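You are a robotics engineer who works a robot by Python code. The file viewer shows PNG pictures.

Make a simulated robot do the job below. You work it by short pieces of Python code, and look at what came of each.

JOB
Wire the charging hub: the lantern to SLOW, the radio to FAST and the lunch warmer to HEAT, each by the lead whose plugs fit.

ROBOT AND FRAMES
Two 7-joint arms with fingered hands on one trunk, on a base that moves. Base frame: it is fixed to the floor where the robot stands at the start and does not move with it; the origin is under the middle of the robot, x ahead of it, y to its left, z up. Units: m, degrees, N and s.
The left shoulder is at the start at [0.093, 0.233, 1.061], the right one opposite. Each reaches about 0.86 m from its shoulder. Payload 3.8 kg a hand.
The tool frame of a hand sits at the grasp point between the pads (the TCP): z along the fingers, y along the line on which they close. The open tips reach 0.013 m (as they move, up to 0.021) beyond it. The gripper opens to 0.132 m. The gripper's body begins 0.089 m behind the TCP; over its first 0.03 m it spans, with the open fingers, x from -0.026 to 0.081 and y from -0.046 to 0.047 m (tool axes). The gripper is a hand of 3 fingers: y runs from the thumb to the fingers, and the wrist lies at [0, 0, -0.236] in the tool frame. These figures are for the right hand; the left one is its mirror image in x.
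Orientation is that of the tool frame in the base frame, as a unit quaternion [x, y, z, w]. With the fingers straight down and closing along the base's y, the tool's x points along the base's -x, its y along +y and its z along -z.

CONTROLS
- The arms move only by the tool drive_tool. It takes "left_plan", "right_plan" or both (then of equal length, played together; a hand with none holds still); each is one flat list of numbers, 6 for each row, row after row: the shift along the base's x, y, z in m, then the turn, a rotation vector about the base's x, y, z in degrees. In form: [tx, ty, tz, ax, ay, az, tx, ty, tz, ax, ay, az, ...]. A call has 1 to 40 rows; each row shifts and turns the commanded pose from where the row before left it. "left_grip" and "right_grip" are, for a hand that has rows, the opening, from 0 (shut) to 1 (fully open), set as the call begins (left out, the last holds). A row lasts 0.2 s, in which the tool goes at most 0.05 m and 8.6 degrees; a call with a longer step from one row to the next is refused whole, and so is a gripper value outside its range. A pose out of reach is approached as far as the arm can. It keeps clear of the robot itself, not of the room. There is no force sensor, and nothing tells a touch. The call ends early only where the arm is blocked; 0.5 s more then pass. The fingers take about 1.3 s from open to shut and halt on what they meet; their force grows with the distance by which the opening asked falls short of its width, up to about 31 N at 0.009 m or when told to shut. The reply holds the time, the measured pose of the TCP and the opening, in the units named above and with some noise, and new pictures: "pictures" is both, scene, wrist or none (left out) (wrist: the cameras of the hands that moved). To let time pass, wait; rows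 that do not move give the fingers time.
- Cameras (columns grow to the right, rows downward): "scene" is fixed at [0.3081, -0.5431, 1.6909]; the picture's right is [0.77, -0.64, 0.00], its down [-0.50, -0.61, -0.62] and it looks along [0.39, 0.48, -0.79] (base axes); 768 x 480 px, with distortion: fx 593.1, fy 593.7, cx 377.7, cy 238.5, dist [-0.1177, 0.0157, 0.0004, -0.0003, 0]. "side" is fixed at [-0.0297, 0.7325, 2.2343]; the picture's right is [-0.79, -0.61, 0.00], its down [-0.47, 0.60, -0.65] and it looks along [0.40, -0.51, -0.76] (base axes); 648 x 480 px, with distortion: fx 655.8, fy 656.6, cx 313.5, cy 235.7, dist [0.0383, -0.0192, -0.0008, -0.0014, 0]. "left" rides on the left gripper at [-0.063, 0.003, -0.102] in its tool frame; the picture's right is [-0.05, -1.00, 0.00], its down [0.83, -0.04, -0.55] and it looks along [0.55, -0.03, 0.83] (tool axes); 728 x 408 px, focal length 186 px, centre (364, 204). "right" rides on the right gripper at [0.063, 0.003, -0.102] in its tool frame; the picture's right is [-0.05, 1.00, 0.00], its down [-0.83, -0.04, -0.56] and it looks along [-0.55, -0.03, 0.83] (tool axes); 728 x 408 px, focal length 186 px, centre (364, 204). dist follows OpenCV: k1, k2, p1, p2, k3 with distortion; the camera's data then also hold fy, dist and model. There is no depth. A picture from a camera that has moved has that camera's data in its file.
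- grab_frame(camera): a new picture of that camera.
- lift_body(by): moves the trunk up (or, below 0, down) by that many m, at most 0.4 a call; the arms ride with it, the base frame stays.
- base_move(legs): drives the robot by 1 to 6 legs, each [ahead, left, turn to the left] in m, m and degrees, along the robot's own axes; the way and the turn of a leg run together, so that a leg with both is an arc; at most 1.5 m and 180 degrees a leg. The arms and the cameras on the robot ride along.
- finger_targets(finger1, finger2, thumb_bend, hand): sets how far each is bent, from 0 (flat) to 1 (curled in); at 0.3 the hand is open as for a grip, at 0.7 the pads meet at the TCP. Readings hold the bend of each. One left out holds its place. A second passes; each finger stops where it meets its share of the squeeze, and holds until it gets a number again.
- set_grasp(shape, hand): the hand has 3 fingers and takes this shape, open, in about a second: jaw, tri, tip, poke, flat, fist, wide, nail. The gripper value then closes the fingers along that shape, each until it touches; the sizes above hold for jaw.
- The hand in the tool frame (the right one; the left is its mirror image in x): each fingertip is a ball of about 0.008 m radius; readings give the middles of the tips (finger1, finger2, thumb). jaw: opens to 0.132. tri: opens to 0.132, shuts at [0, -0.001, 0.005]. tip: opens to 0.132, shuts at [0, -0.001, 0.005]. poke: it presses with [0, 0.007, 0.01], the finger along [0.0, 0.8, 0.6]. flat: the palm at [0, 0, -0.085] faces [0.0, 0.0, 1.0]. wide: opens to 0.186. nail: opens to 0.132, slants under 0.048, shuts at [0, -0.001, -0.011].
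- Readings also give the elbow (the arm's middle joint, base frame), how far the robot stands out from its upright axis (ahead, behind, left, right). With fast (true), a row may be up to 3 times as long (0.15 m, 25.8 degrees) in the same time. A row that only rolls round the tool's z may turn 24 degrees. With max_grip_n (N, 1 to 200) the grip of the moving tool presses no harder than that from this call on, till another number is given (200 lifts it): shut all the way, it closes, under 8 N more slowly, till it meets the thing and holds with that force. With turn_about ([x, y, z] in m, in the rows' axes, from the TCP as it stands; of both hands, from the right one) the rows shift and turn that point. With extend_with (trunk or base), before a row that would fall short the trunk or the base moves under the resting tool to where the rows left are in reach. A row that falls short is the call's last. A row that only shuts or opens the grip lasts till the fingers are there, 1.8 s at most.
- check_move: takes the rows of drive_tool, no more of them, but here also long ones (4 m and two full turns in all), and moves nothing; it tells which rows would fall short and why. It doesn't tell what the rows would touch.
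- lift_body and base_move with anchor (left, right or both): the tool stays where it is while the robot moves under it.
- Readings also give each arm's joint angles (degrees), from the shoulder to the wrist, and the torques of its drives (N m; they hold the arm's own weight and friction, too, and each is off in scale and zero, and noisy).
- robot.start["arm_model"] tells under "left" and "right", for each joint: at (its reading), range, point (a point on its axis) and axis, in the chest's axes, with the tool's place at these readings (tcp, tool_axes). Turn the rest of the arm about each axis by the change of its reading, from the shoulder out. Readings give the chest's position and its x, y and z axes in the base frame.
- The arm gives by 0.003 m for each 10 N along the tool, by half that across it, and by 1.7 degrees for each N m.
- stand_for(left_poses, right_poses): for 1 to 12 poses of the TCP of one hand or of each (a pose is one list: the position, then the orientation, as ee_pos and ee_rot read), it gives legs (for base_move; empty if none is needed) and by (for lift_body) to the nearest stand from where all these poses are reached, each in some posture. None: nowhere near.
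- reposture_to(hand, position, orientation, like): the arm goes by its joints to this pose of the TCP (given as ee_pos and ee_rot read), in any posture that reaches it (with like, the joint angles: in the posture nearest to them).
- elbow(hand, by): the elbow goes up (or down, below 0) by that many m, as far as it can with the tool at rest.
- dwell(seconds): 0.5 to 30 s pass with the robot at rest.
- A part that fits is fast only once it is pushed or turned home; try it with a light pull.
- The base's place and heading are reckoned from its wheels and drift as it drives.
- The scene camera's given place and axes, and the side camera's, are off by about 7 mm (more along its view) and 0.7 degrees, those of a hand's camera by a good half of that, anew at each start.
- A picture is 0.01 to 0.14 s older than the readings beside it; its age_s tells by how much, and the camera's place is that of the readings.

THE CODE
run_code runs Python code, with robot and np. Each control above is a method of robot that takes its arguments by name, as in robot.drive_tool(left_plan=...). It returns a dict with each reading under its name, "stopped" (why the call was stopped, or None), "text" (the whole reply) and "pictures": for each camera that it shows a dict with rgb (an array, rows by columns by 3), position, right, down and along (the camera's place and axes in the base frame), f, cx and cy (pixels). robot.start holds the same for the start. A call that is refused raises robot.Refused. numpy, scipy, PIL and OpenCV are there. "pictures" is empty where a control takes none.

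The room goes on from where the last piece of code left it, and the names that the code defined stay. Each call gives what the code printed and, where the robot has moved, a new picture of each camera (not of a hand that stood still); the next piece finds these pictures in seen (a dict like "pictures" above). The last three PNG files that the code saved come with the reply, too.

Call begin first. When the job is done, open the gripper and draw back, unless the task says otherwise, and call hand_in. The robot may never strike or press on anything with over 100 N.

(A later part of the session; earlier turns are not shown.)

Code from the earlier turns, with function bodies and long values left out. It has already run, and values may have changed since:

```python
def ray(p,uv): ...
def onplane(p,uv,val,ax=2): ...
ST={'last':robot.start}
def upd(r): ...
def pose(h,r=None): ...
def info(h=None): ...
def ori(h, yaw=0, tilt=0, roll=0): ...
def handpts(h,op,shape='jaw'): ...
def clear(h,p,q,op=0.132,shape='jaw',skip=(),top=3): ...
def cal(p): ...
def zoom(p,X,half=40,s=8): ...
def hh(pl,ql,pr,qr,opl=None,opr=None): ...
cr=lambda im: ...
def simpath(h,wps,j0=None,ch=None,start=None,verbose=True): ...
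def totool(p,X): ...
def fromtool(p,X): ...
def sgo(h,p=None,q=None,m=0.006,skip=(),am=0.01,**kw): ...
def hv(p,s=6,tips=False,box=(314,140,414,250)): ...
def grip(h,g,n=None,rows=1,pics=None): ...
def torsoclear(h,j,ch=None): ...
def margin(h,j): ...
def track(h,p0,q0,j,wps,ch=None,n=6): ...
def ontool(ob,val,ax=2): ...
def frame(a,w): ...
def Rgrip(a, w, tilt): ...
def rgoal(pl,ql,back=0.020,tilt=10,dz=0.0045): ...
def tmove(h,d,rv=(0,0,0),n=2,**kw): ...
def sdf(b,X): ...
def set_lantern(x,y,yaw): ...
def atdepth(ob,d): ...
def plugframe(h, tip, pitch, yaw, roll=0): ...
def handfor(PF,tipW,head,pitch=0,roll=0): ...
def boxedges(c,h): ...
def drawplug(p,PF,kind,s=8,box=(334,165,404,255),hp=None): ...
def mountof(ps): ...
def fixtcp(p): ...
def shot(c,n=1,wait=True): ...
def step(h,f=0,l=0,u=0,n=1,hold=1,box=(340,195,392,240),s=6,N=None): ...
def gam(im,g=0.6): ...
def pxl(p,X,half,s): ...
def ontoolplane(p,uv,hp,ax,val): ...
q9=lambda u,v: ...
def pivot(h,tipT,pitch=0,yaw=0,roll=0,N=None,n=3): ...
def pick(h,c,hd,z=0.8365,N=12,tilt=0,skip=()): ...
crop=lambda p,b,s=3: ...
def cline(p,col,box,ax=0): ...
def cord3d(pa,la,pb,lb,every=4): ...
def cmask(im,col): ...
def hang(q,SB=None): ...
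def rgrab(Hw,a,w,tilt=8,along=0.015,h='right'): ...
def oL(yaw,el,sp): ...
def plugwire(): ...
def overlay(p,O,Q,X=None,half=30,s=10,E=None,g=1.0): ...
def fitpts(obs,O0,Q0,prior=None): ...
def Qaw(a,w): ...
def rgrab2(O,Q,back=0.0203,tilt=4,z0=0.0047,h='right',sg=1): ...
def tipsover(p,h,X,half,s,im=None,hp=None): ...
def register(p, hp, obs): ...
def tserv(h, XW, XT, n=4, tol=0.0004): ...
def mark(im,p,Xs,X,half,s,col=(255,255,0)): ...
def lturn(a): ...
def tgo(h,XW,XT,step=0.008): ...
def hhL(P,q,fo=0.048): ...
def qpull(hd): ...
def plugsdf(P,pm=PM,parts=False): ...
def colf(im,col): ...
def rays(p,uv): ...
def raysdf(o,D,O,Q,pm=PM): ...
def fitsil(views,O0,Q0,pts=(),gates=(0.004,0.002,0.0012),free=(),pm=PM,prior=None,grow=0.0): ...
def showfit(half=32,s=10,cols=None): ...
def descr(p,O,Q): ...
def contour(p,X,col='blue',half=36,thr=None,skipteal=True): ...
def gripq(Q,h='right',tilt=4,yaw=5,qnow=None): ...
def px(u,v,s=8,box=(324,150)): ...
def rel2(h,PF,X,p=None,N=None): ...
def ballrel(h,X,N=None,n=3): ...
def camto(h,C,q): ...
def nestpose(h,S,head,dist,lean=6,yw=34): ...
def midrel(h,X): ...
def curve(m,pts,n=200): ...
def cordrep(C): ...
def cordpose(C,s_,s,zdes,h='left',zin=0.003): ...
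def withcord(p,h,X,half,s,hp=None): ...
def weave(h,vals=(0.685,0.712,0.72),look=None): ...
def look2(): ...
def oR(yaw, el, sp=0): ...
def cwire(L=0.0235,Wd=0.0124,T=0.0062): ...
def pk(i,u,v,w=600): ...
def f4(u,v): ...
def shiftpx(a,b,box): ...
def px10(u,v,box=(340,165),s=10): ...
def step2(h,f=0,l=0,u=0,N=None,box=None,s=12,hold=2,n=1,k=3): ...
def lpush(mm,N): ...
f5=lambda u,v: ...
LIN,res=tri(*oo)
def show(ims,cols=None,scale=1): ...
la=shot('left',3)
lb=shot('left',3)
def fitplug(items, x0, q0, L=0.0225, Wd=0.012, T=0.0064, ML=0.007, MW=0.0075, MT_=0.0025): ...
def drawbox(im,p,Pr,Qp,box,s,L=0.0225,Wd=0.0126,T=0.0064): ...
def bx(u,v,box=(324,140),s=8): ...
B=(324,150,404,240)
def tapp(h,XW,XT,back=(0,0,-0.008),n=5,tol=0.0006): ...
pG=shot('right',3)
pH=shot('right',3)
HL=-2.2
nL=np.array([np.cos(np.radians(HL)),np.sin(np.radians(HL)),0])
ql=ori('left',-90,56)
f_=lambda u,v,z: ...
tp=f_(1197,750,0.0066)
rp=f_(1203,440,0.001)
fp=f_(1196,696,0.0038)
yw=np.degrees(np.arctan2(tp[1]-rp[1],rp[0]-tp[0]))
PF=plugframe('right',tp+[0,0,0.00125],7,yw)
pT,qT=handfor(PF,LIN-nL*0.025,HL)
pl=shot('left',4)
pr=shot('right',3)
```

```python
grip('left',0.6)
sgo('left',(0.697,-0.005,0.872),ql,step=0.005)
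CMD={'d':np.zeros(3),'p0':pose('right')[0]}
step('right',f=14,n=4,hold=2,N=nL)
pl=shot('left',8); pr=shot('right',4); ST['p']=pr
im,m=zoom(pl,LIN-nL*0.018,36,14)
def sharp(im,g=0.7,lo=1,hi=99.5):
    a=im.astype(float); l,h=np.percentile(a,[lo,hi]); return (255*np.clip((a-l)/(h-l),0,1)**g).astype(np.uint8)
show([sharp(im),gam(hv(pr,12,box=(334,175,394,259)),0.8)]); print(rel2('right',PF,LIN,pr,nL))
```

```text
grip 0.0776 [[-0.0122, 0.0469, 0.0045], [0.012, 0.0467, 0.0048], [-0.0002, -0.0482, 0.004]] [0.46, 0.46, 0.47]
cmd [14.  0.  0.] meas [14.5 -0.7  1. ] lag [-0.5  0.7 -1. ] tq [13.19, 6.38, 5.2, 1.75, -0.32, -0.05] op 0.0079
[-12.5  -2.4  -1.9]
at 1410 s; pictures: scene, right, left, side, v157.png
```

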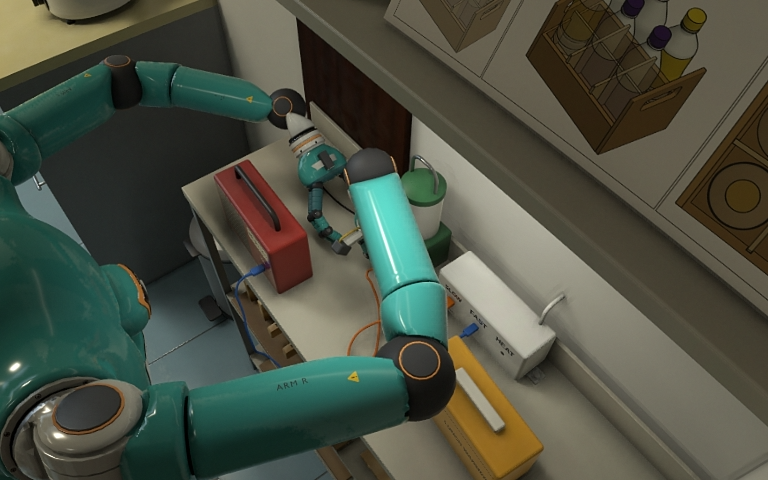

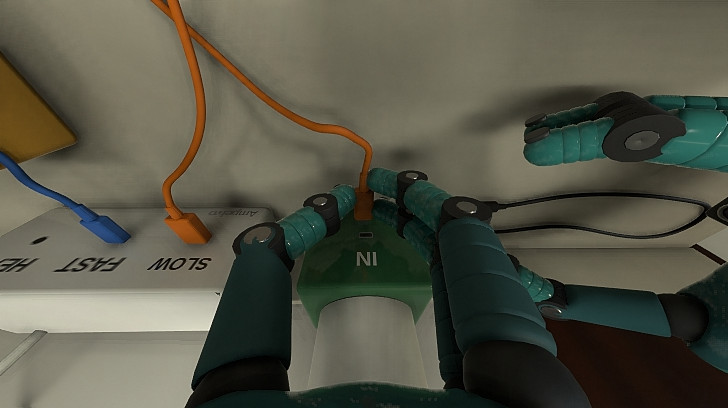

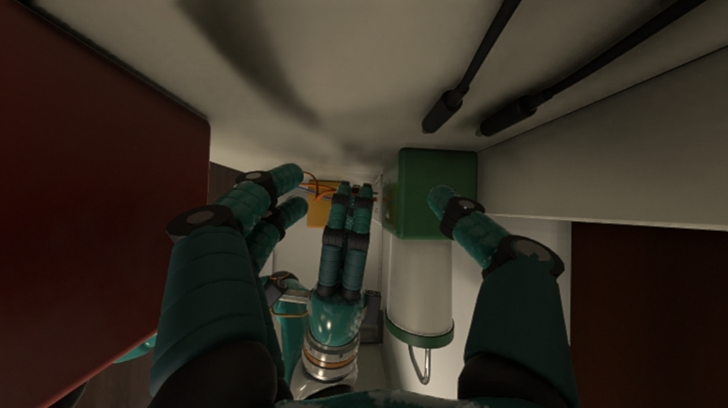

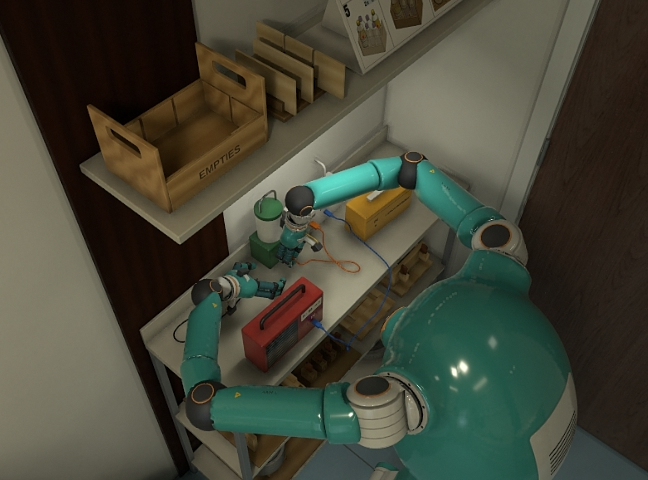

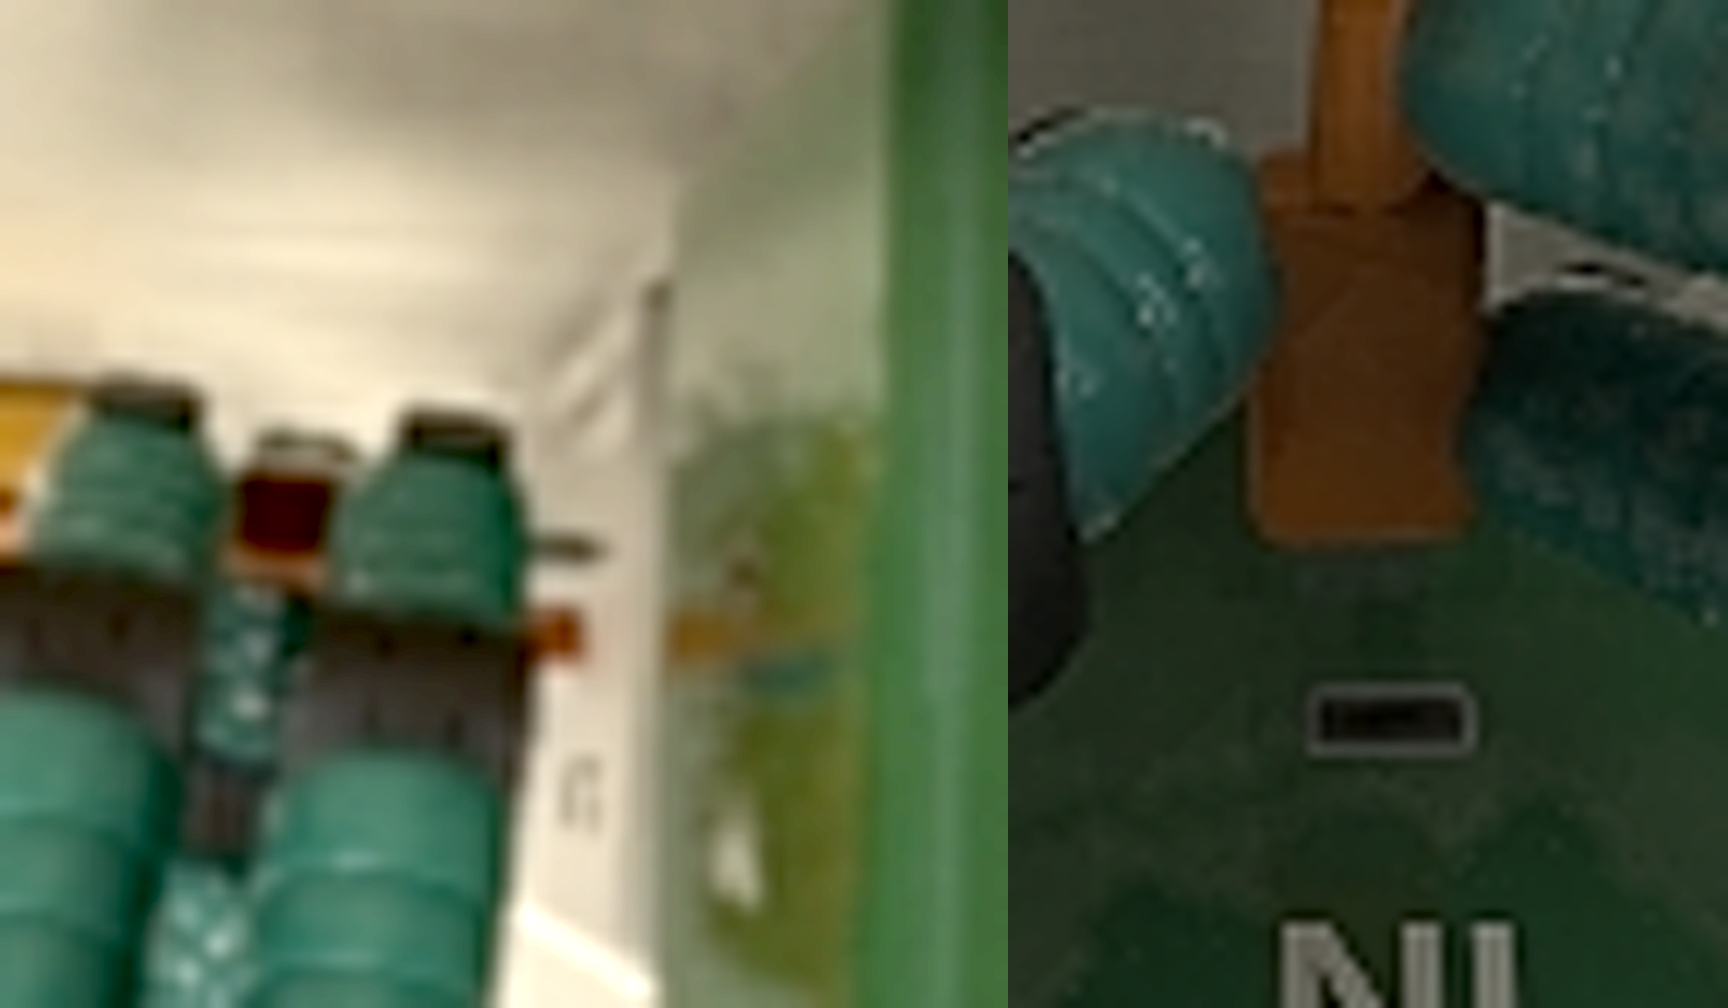

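```python
for nm,uv,yy in [('tip',(600,548),-0.099),('root',(540,543),-0.099),('sock',(742,572),-0.0988),('bodymid',(285,512),-0.094),('nailR',(145,398),-0.088),('nailF',(457,433),-0.086),('relief',(5,505),-0.098)]:
    print(nm,onplane(*m(*uv),yy,ax=1).round(4))
t,q_=pr['tcp']; print([ (t+q_.apply(f)).round(4) for f in ST['last']['right_fingertips']], fromtool(pr,PF['tip']))
def bx2(u,v): return (334+(u-1008+.5)/12-.5,175+(v+.5)/12-.5)
sk=bx2(1392,721); print('sock on face plane',onplane(cal(pr),sk,LIN[0],ax=0), 'on z',onplane(cal(pr),sk,0.8603))
```

```text
tip [ 0.7145 -0.099   0.862 ]
root [ 0.7097 -0.099   0.8618]
sock [ 0.7261 -0.0988  0.8636]
bodymid [ 0.6892 -0.094   0.8604]
nailR [ 0.6784 -0.088   0.8527]
nailF [ 0.7021 -0.086   0.8547]
relief [ 0.6669 -0.098   0.8603]
[array([ 0.6749, -0.0904,  0.8563]), array([ 0.6998, -0.0884,  0.8599]), array([ 0.6881, -0.1119,  0.8592])] [ 0.7128 -0.1007  0.8584]
sock on face plane [ 0.7254 -0.0993  0.8587] on z [ 0.7234 -0.0993  0.8603]
at 1410 s; pictures: none, as the robot has not moved
```

```python
im,m2=zoom(pl,(378,315),45,11); show([sharp(im)])
```

```text
at 1410 s; pictures: v158.png
```

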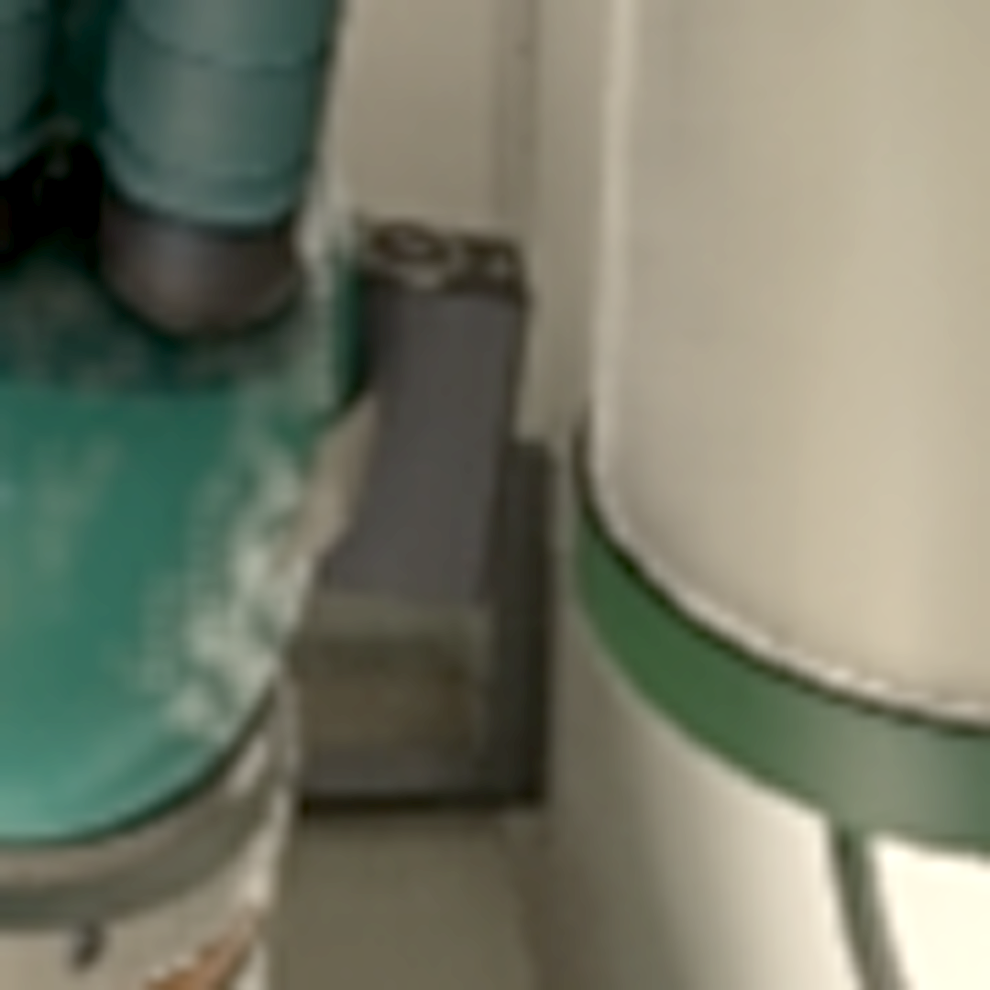

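```python
for yy in (-0.075,-0.09,-0.105):
    a=onplane(*m2(524,295),yy,ax=1); b=onplane(*m2(487,598),yy,ax=1); print(yy,a.round(4),totool(pr,a).round(4),b.round(4),totool(pr,b).round(4))
print('chimney',onplane(*m2(598,300),-0.103,ax=1),'lid lo',onplane(*m2(577,440),-0.103,ax=1),'lid hi',onplane(*m2(577,590),-0.103,ax=1))
print('face',onplane(*m(885,600),-0.058,ax=1))
# second look at the box: earlier left picture lb with the right hand upright
im,m3=zoom(lb,(440,320),45,8); im2,m4=zoom(la,(410,290),45,8); ps=shot('side',3); im3,m5=zoom(ps,(0.70,-0.09,0.99),30,12); show([sharp(im),sharp(im2),sharp(im3)])
```

```text
-0.075 [ 0.7178 -0.075   0.9666] [-0.0438  0.0243 -0.0987] [ 0.7152 -0.075   0.9937] [-0.0447  0.0245 -0.1259]
-0.09 [ 0.7198 -0.09    0.9738] [-0.0466  0.0093 -0.1057] [ 0.7171 -0.09    1.003 ] [-0.0475  0.0095 -0.135 ]
-0.105 [ 0.7219 -0.105   0.9809] [-0.0493 -0.0057 -0.1126] [ 0.7189 -0.105   1.0124] [-0.0503 -0.0054 -0.1442]
chimney [ 0.7293 -0.103   0.9804] lid lo [ 0.7276 -0.103   0.9948] lid hi [ 0.728  -0.103   1.0102]
face [ 0.7288 -0.058   0.868 ]
at 1411 s; pictures: scene, side
```

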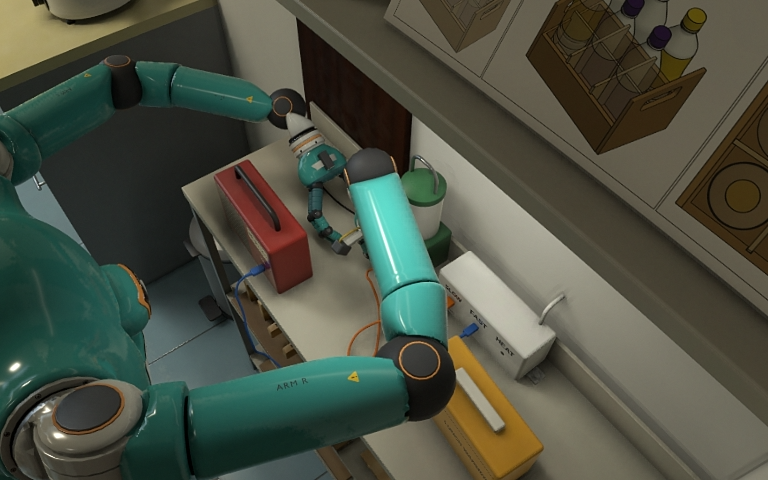

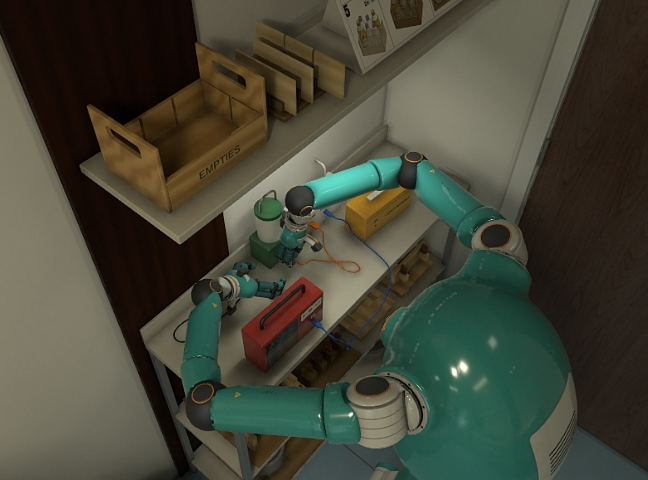

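```python
im,m3=zoom(lb,(440,320),40,8); im2,m4=zoom(la,(410,290),40,8); im3,m5=zoom(ps,(0.70,-0.09,0.99),32,10); show([sharp(im),sharp(im2),sharp(im3)])
```

```text
at 1411 s; pictures: v160.png
```

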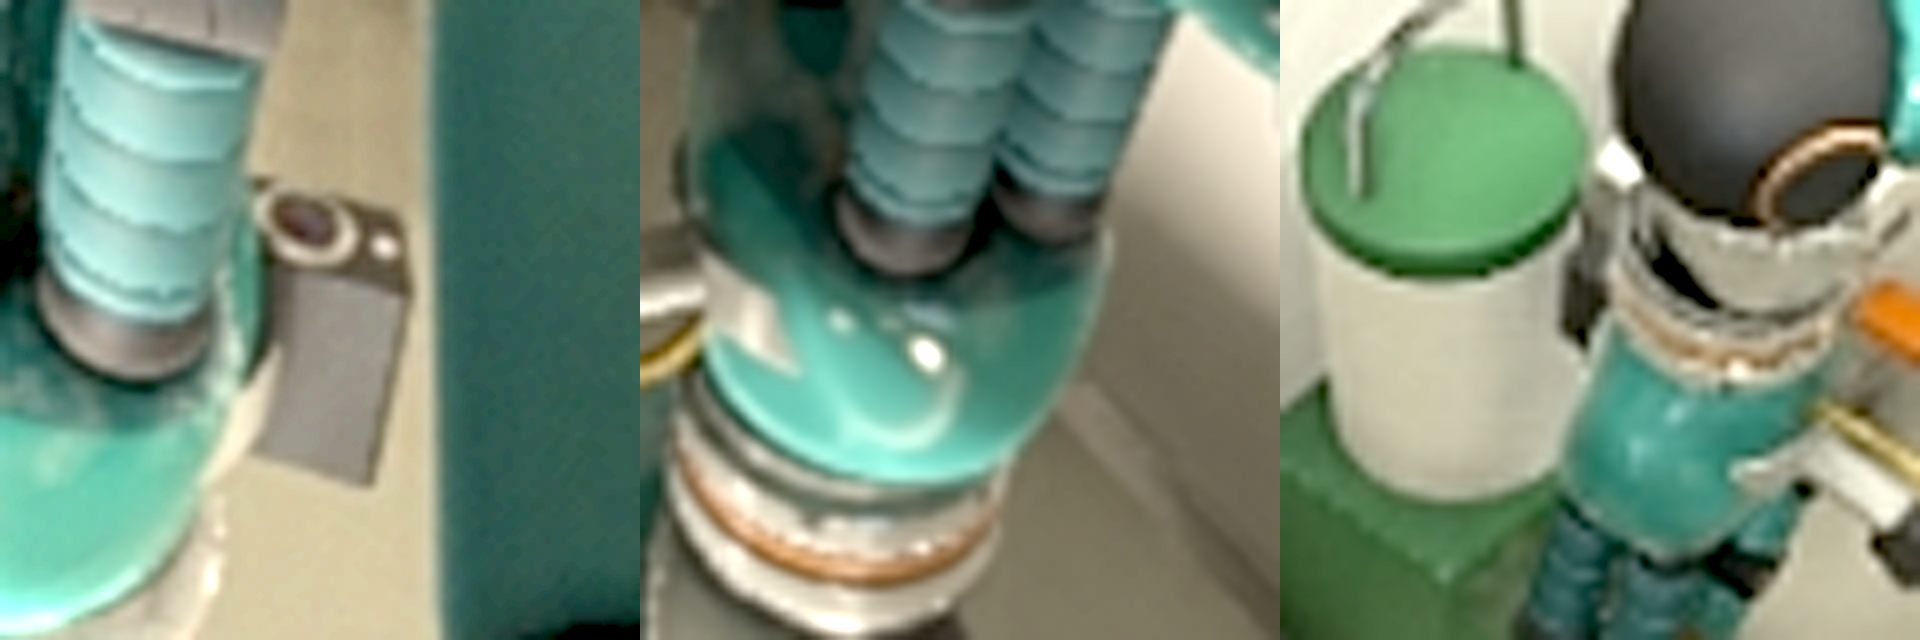

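```python
def rayT(ob,t,q_):
    o,v=ray(*ob); return q_.inv().apply(o-t),q_.inv().apply(v)
def tri_rays(rs):
    A=np.zeros((3,3));b=np.zeros(3)
    for o,v in rs: M=np.eye(3)-np.outer(v,v);A+=M;b+=M@o
    X=np.linalg.solve(A,b); return X,[round(np.linalg.norm(np.cross(X-o,v)),4) for o,v in rs]
T1=(np.array([0.6232,-0.2,1.0635]),ori('right',5,0)); T2=pr['tcp']
print(tri_rays([rayT(m3(408,297),*T1),rayT(m2(524,295),*T2)]))
print(tri_rays([rayT(m3(372,486),*T1),rayT(m2(487,598),*T2)]))
print(tri_rays([rayT(m3(400,205),*T1),rayT(m2(520,240),*T2)]))
print(tri_rays([rayT(m3(310,225),*T1),rayT(m2(408,248),*T2)]))
```

```text
(array([-0.0465,  0.0116, -0.1045]), [np.float64(0.0004), np.float64(0.0004)])
(array([-0.0473,  0.0108, -0.1342]), [np.float64(0.0001), np.float64(0.0001)])
(array([-0.0484, -0.007 , -0.1076]), [np.float64(0.0002), np.float64(0.0002)])
(array([-0.0361,  0.003 , -0.1055]), [np.float64(0.0006), np.float64(0.0006)])
at 1411 s; pictures: none, as the robot has not moved
```

```python
_hp=handpts
def handpts(h,op,shape='jaw'):
    s=_hp(h,op,shape); sg=1 if h=='right' else -1
    e=[[sg*-0.040,y,z,0.0075] for y in (-0.004,0.006) for z in (-0.110,-0.12,-0.13)]
    return np.vstack([s,e])
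PF['tip']=np.array([-0.0252,-0.002,0.0062])
pivot('right',PF['tip'],pitch=5.3,N=nL)
step('right',f=4,l=1.6,u=1.6,n=2,hold=2,N=nL)
def both(k=6):
    global pl,pr,m
    pl=shot('left',k); pr=shot('right',4); ST['p']=pr
    im,m=zoom(pl,LIN-nL*0.018+[0,0,0.002],26,16)
    ib,_=zoom(pl,(378,305),26,16)
    return sharp(im),sharp(hv(pr,13,box=(340,180,388,244)),0.8),sharp(ib)[:,250:600]
show(list(both())); print(rel2('right',PF,LIN,pr,nL), pose('right')[1].apply([0,0,1]))
```

```text
cmd [18.   1.6  1.6] meas [16.9  2.6  1.2] lag [ 1.1 -1.   0.4] tq [12.84, 6.33, 5.05, 1.59, -0.4, -0.05] op 0.0079
[-5.7 -0.2  1.1] [ 0.2147  0.0059 -0.9767]
at 1414 s; pictures: scene, right, side, v161.png
```

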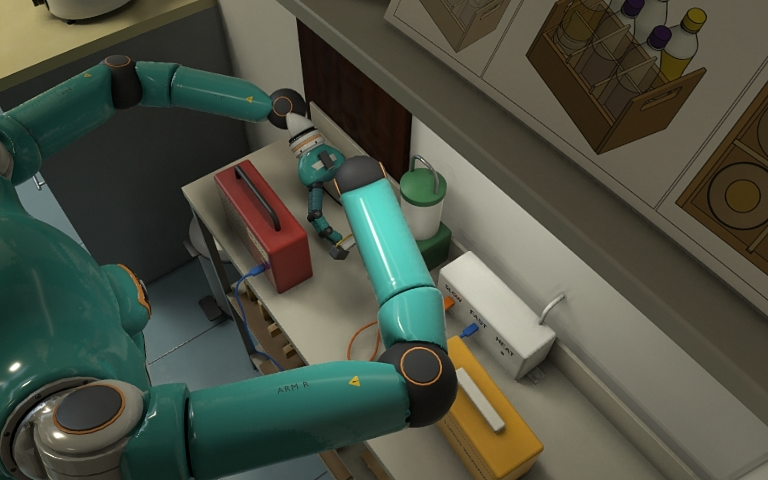

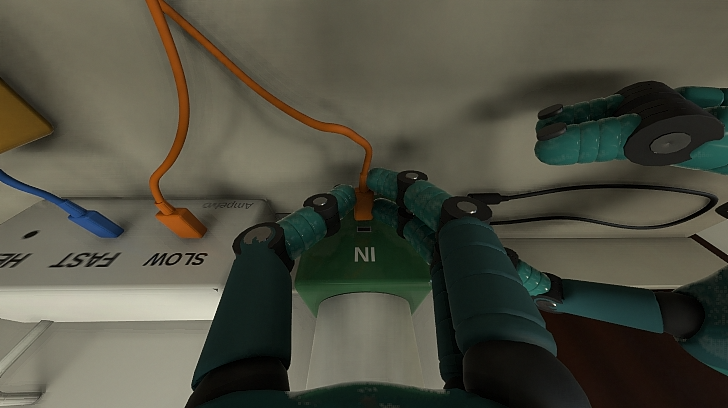

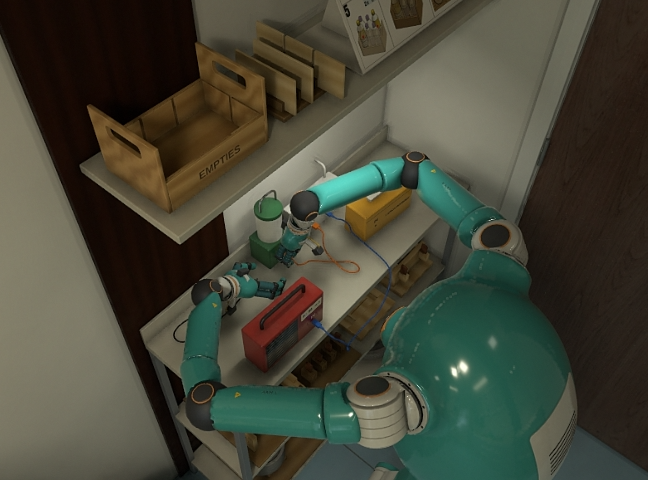

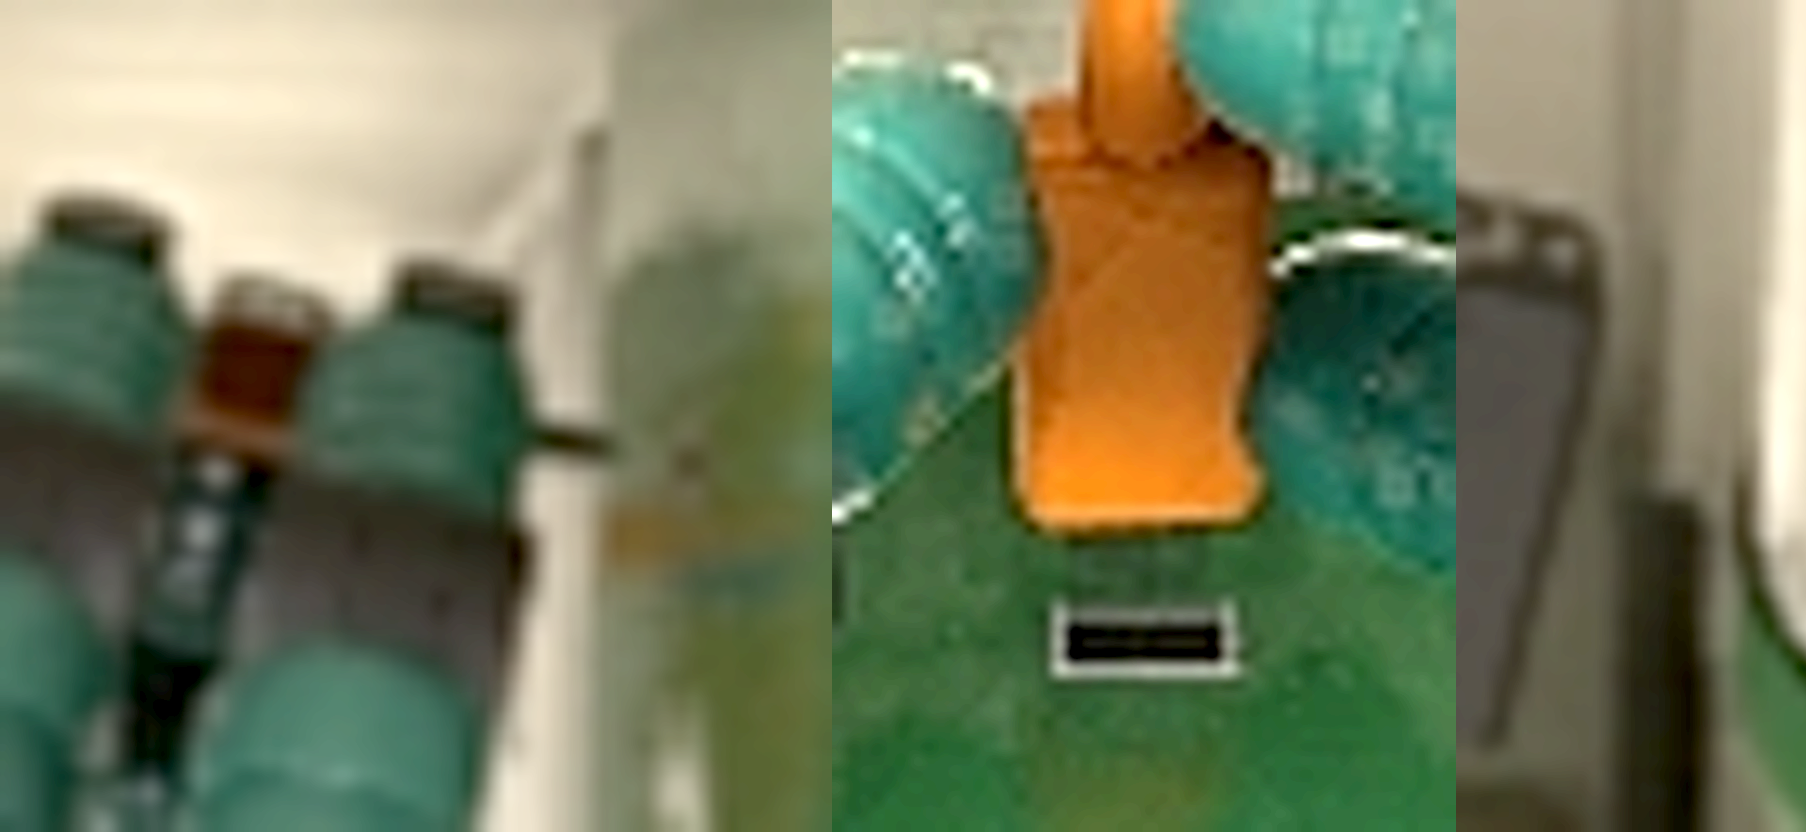

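```python
step('right',f=3,l=0.2,u=0.3,n=2,hold=2,N=nL); a=both()
print(rel2('right',PF,LIN,pr,nL))
step('right',f=1.5,hold=2,N=nL); b=both()
print(rel2('right',PF,LIN,pr,nL))
show([a[0][200:,400:],a[1][200:,100:520],b[0][200:,400:],b[1][200:,100:520]])
```

```text
cmd [21.   1.8  1.9] meas [21.1  1.6  1.7] lag [-0.1  0.2  0.2] tq [13.35, 6.16, 4.85, 1.49, -0.38, -0.05] op 0.0079
[-4.1  1.4  1. ]
cmd [22.5  1.8  1.9] meas [22.8  1.6  2.3] lag [-0.3  0.2 -0.4] tq [13.46, 6.78, 4.92, 1.28, -0.37, -0.04] op 0.0079
[-3.4  1.2  2.9]
at 1419 s; pictures: scene, right, side, v162.png
```

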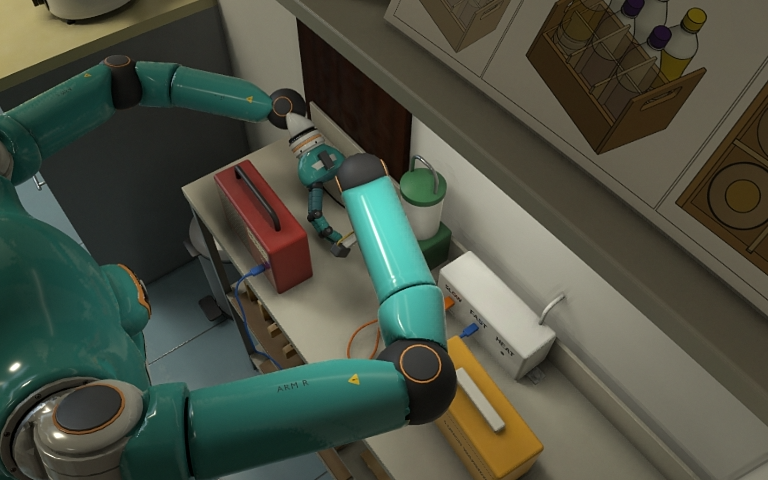

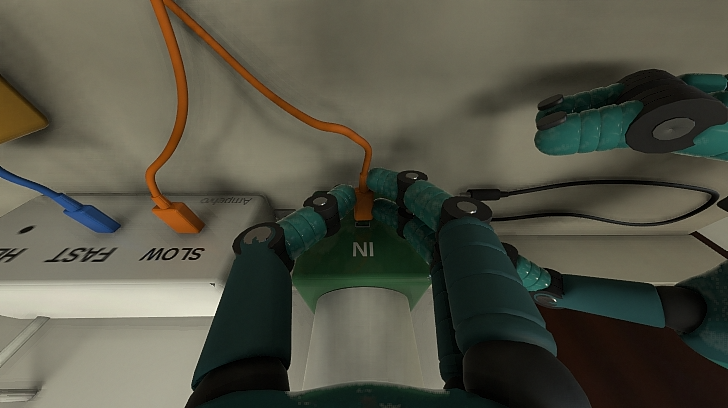

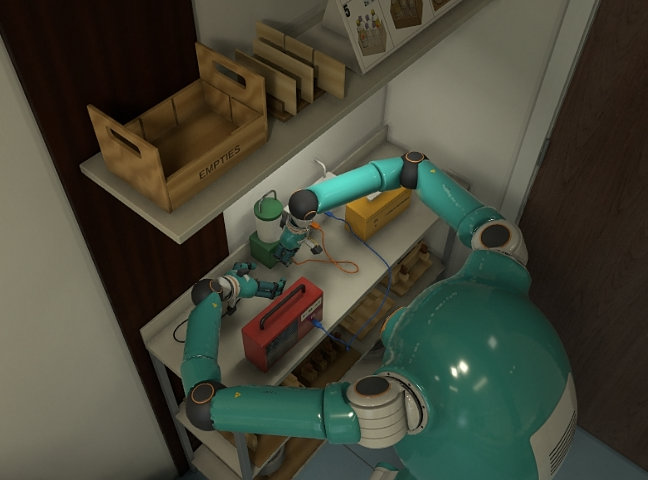

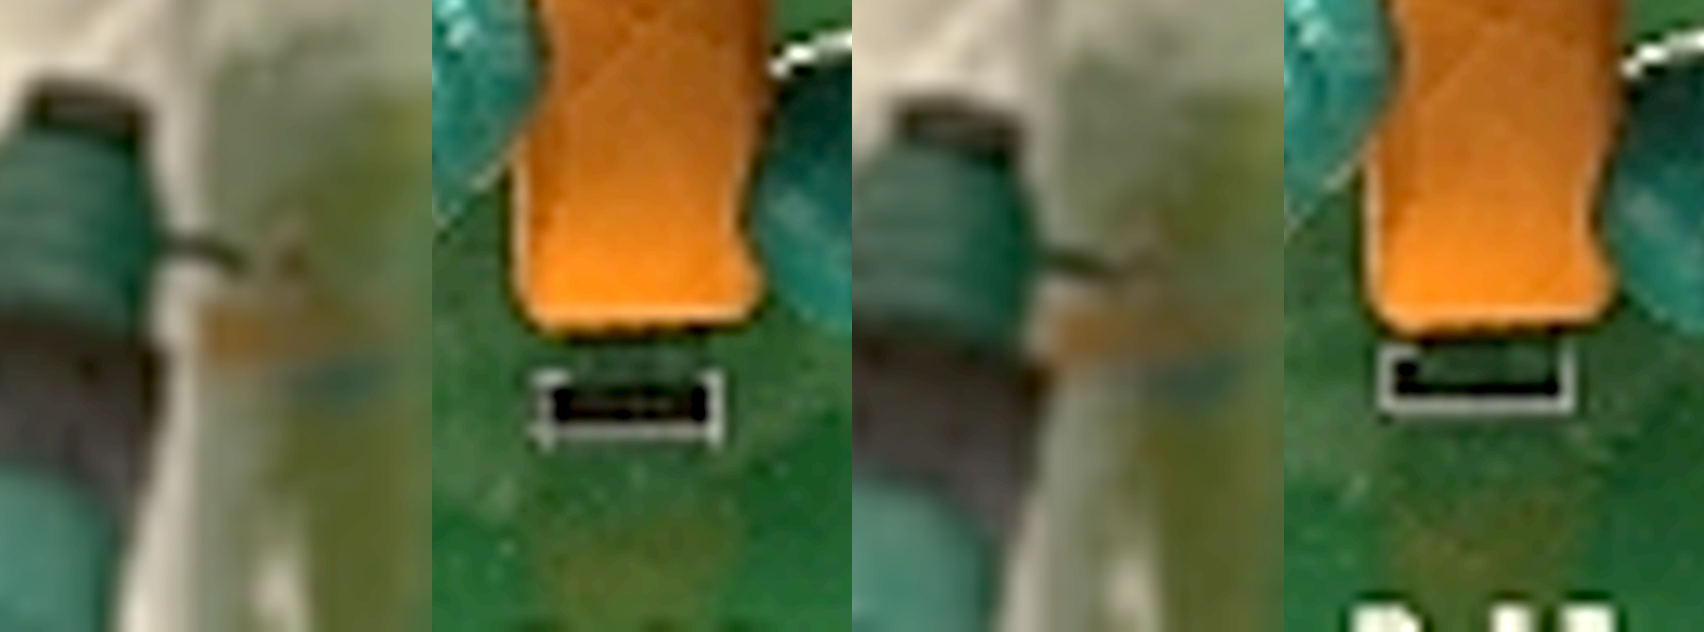

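```python
step('right',f=0.5,l=-0.5,u=-0.6,hold=2,N=nL); a=both()
step('right',f=1.3,hold=2,N=nL); b=both()
print(rel2('right',PF,LIN,pr,nL))
show([a[0][200:,400:],a[1][200:,100:520],b[0][200:,400:],b[1][200:,100:520]])
```

```text
cmd [23.   1.3  1.3] meas [24.6  1.6  1.8] lag [-1.6 -0.3 -0.5] tq [13.39, 6.48, 5.28, 1.22, -0.44, 0.01] op 0.0079
cmd [24.3  1.3  1.3] meas [25.1  1.2  1.8] lag [-0.8  0.1 -0.5] tq [13.77, 7.4, 5.47, 1.01, -0.73, -0.07] op 0.0078
[-1.2  0.4  1. ]
at 1423 s; pictures: scene, side, v163.png
```

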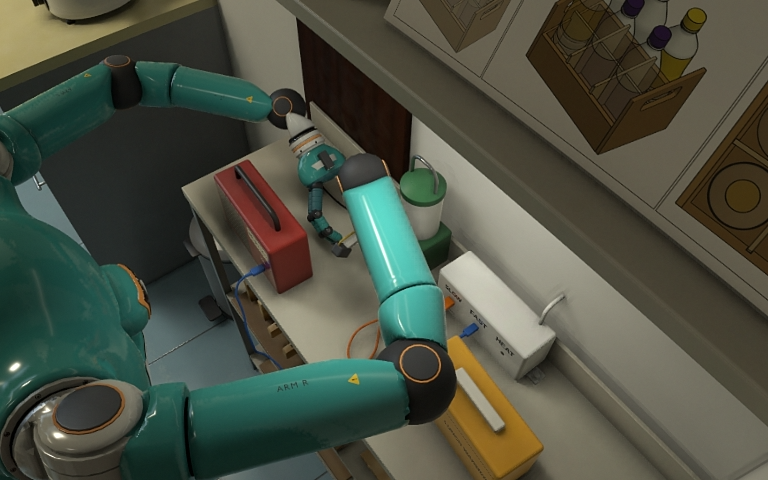

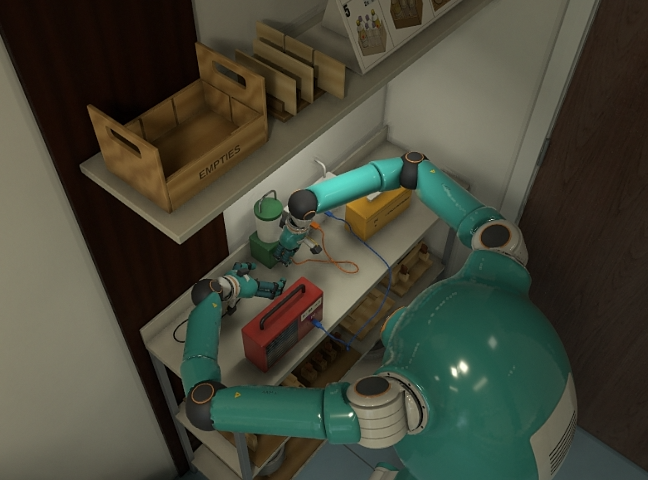

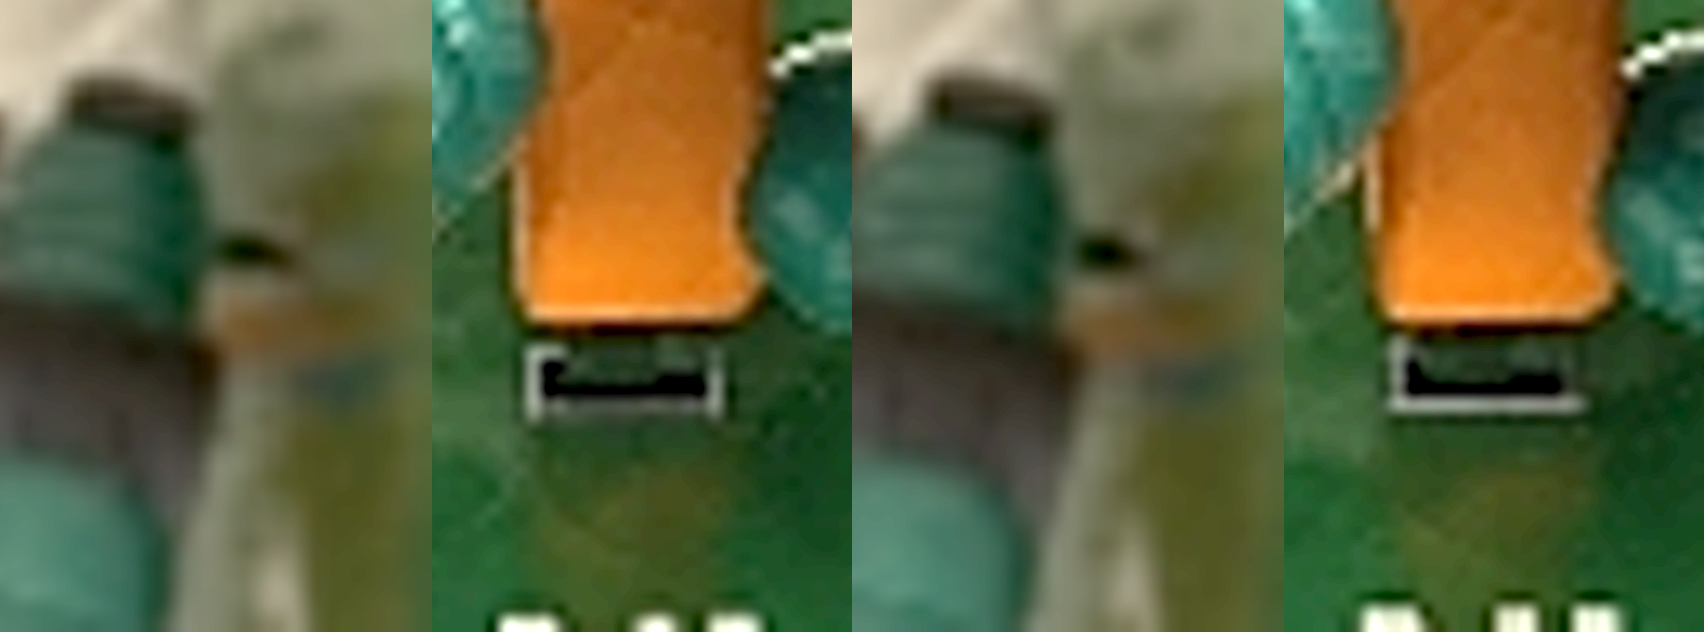

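```python
step('right',f=-0.8,u=0.6,hold=2,N=nL); a=both()
step('right',f=1.5,hold=2,N=nL); b=both()
print(rel2('right',PF,LIN,pr,nL))
show([a[0][200:,400:],a[1][200:,100:520],b[0][200:,400:],b[1][200:,100:520]])
```

```text
cmd [23.5  1.3  1.9] meas [24.   2.2  1.7] lag [-0.5 -0.9  0.2] tq [13.45, 5.49, 5.04, 0.68, -0.62, -0.03] op 0.0077
cmd [25.   1.3  1.9] meas [25.   0.3  1. ] lag [0.  1.  0.9] tq [13.48, 8.2, 5.09, 0.97, -0.99, 0.11] op 0.0077
[-0.4  0.5  3.3]
at 1426 s; pictures: scene, side, v164.png
```

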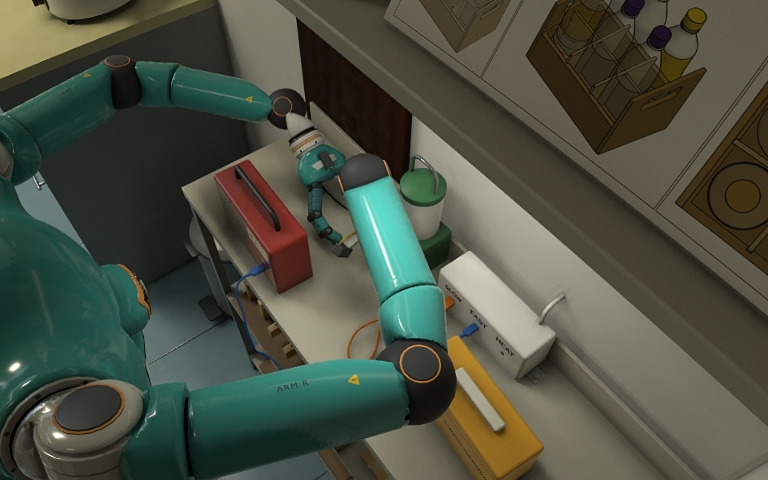

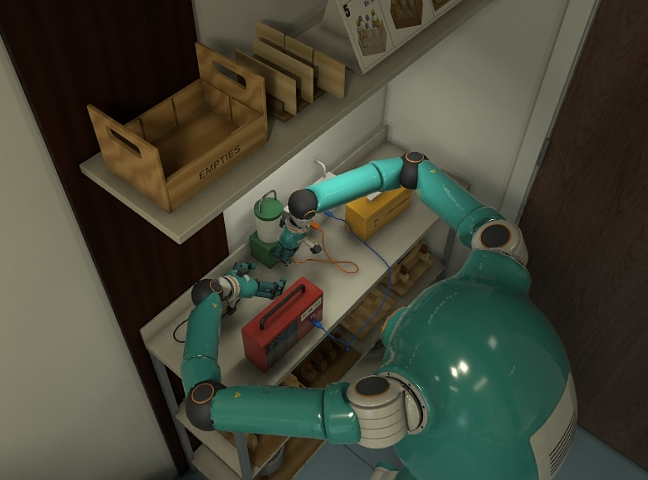

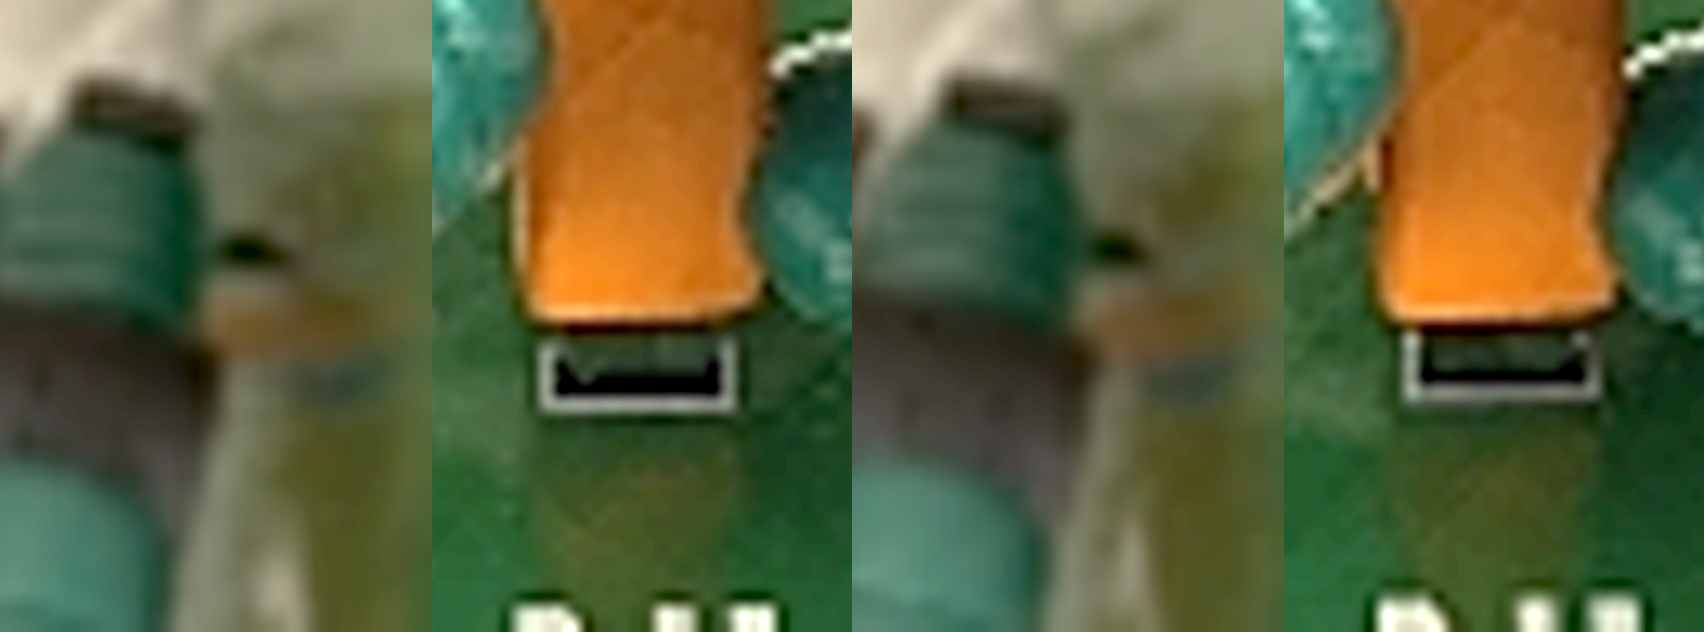

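```python
step('right',f=0.7,u=0.8,hold=2,N=nL); a=both()
step('right',f=0.8,u=0.8,hold=2,N=nL); b=both()
print(rel2('right',PF,LIN,pr,nL))
show([a[0][200:,400:],a[1][200:,100:520],b[0][200:,400:],b[1][200:,100:520]]); show(list(b))
```

```text
cmd [25.7  1.3  2.7] meas [25.5  0.2  1.5] lag [0.2 1.1 1.2] tq [14.46, 6.97, 5.33, -0.16, -1.16, 0.09] op 0.0077
cmd [26.5  1.3  3.5] meas [25.7  0.9  1.3] lag [0.8 0.4 2.2] tq [14.86, 7.11, 5.76, 0.33, -1.33, 0.14] op 0.0077
[0.7 0.6 2. ]
at 1430 s; pictures: scene, side, v165.png, v166.png
```

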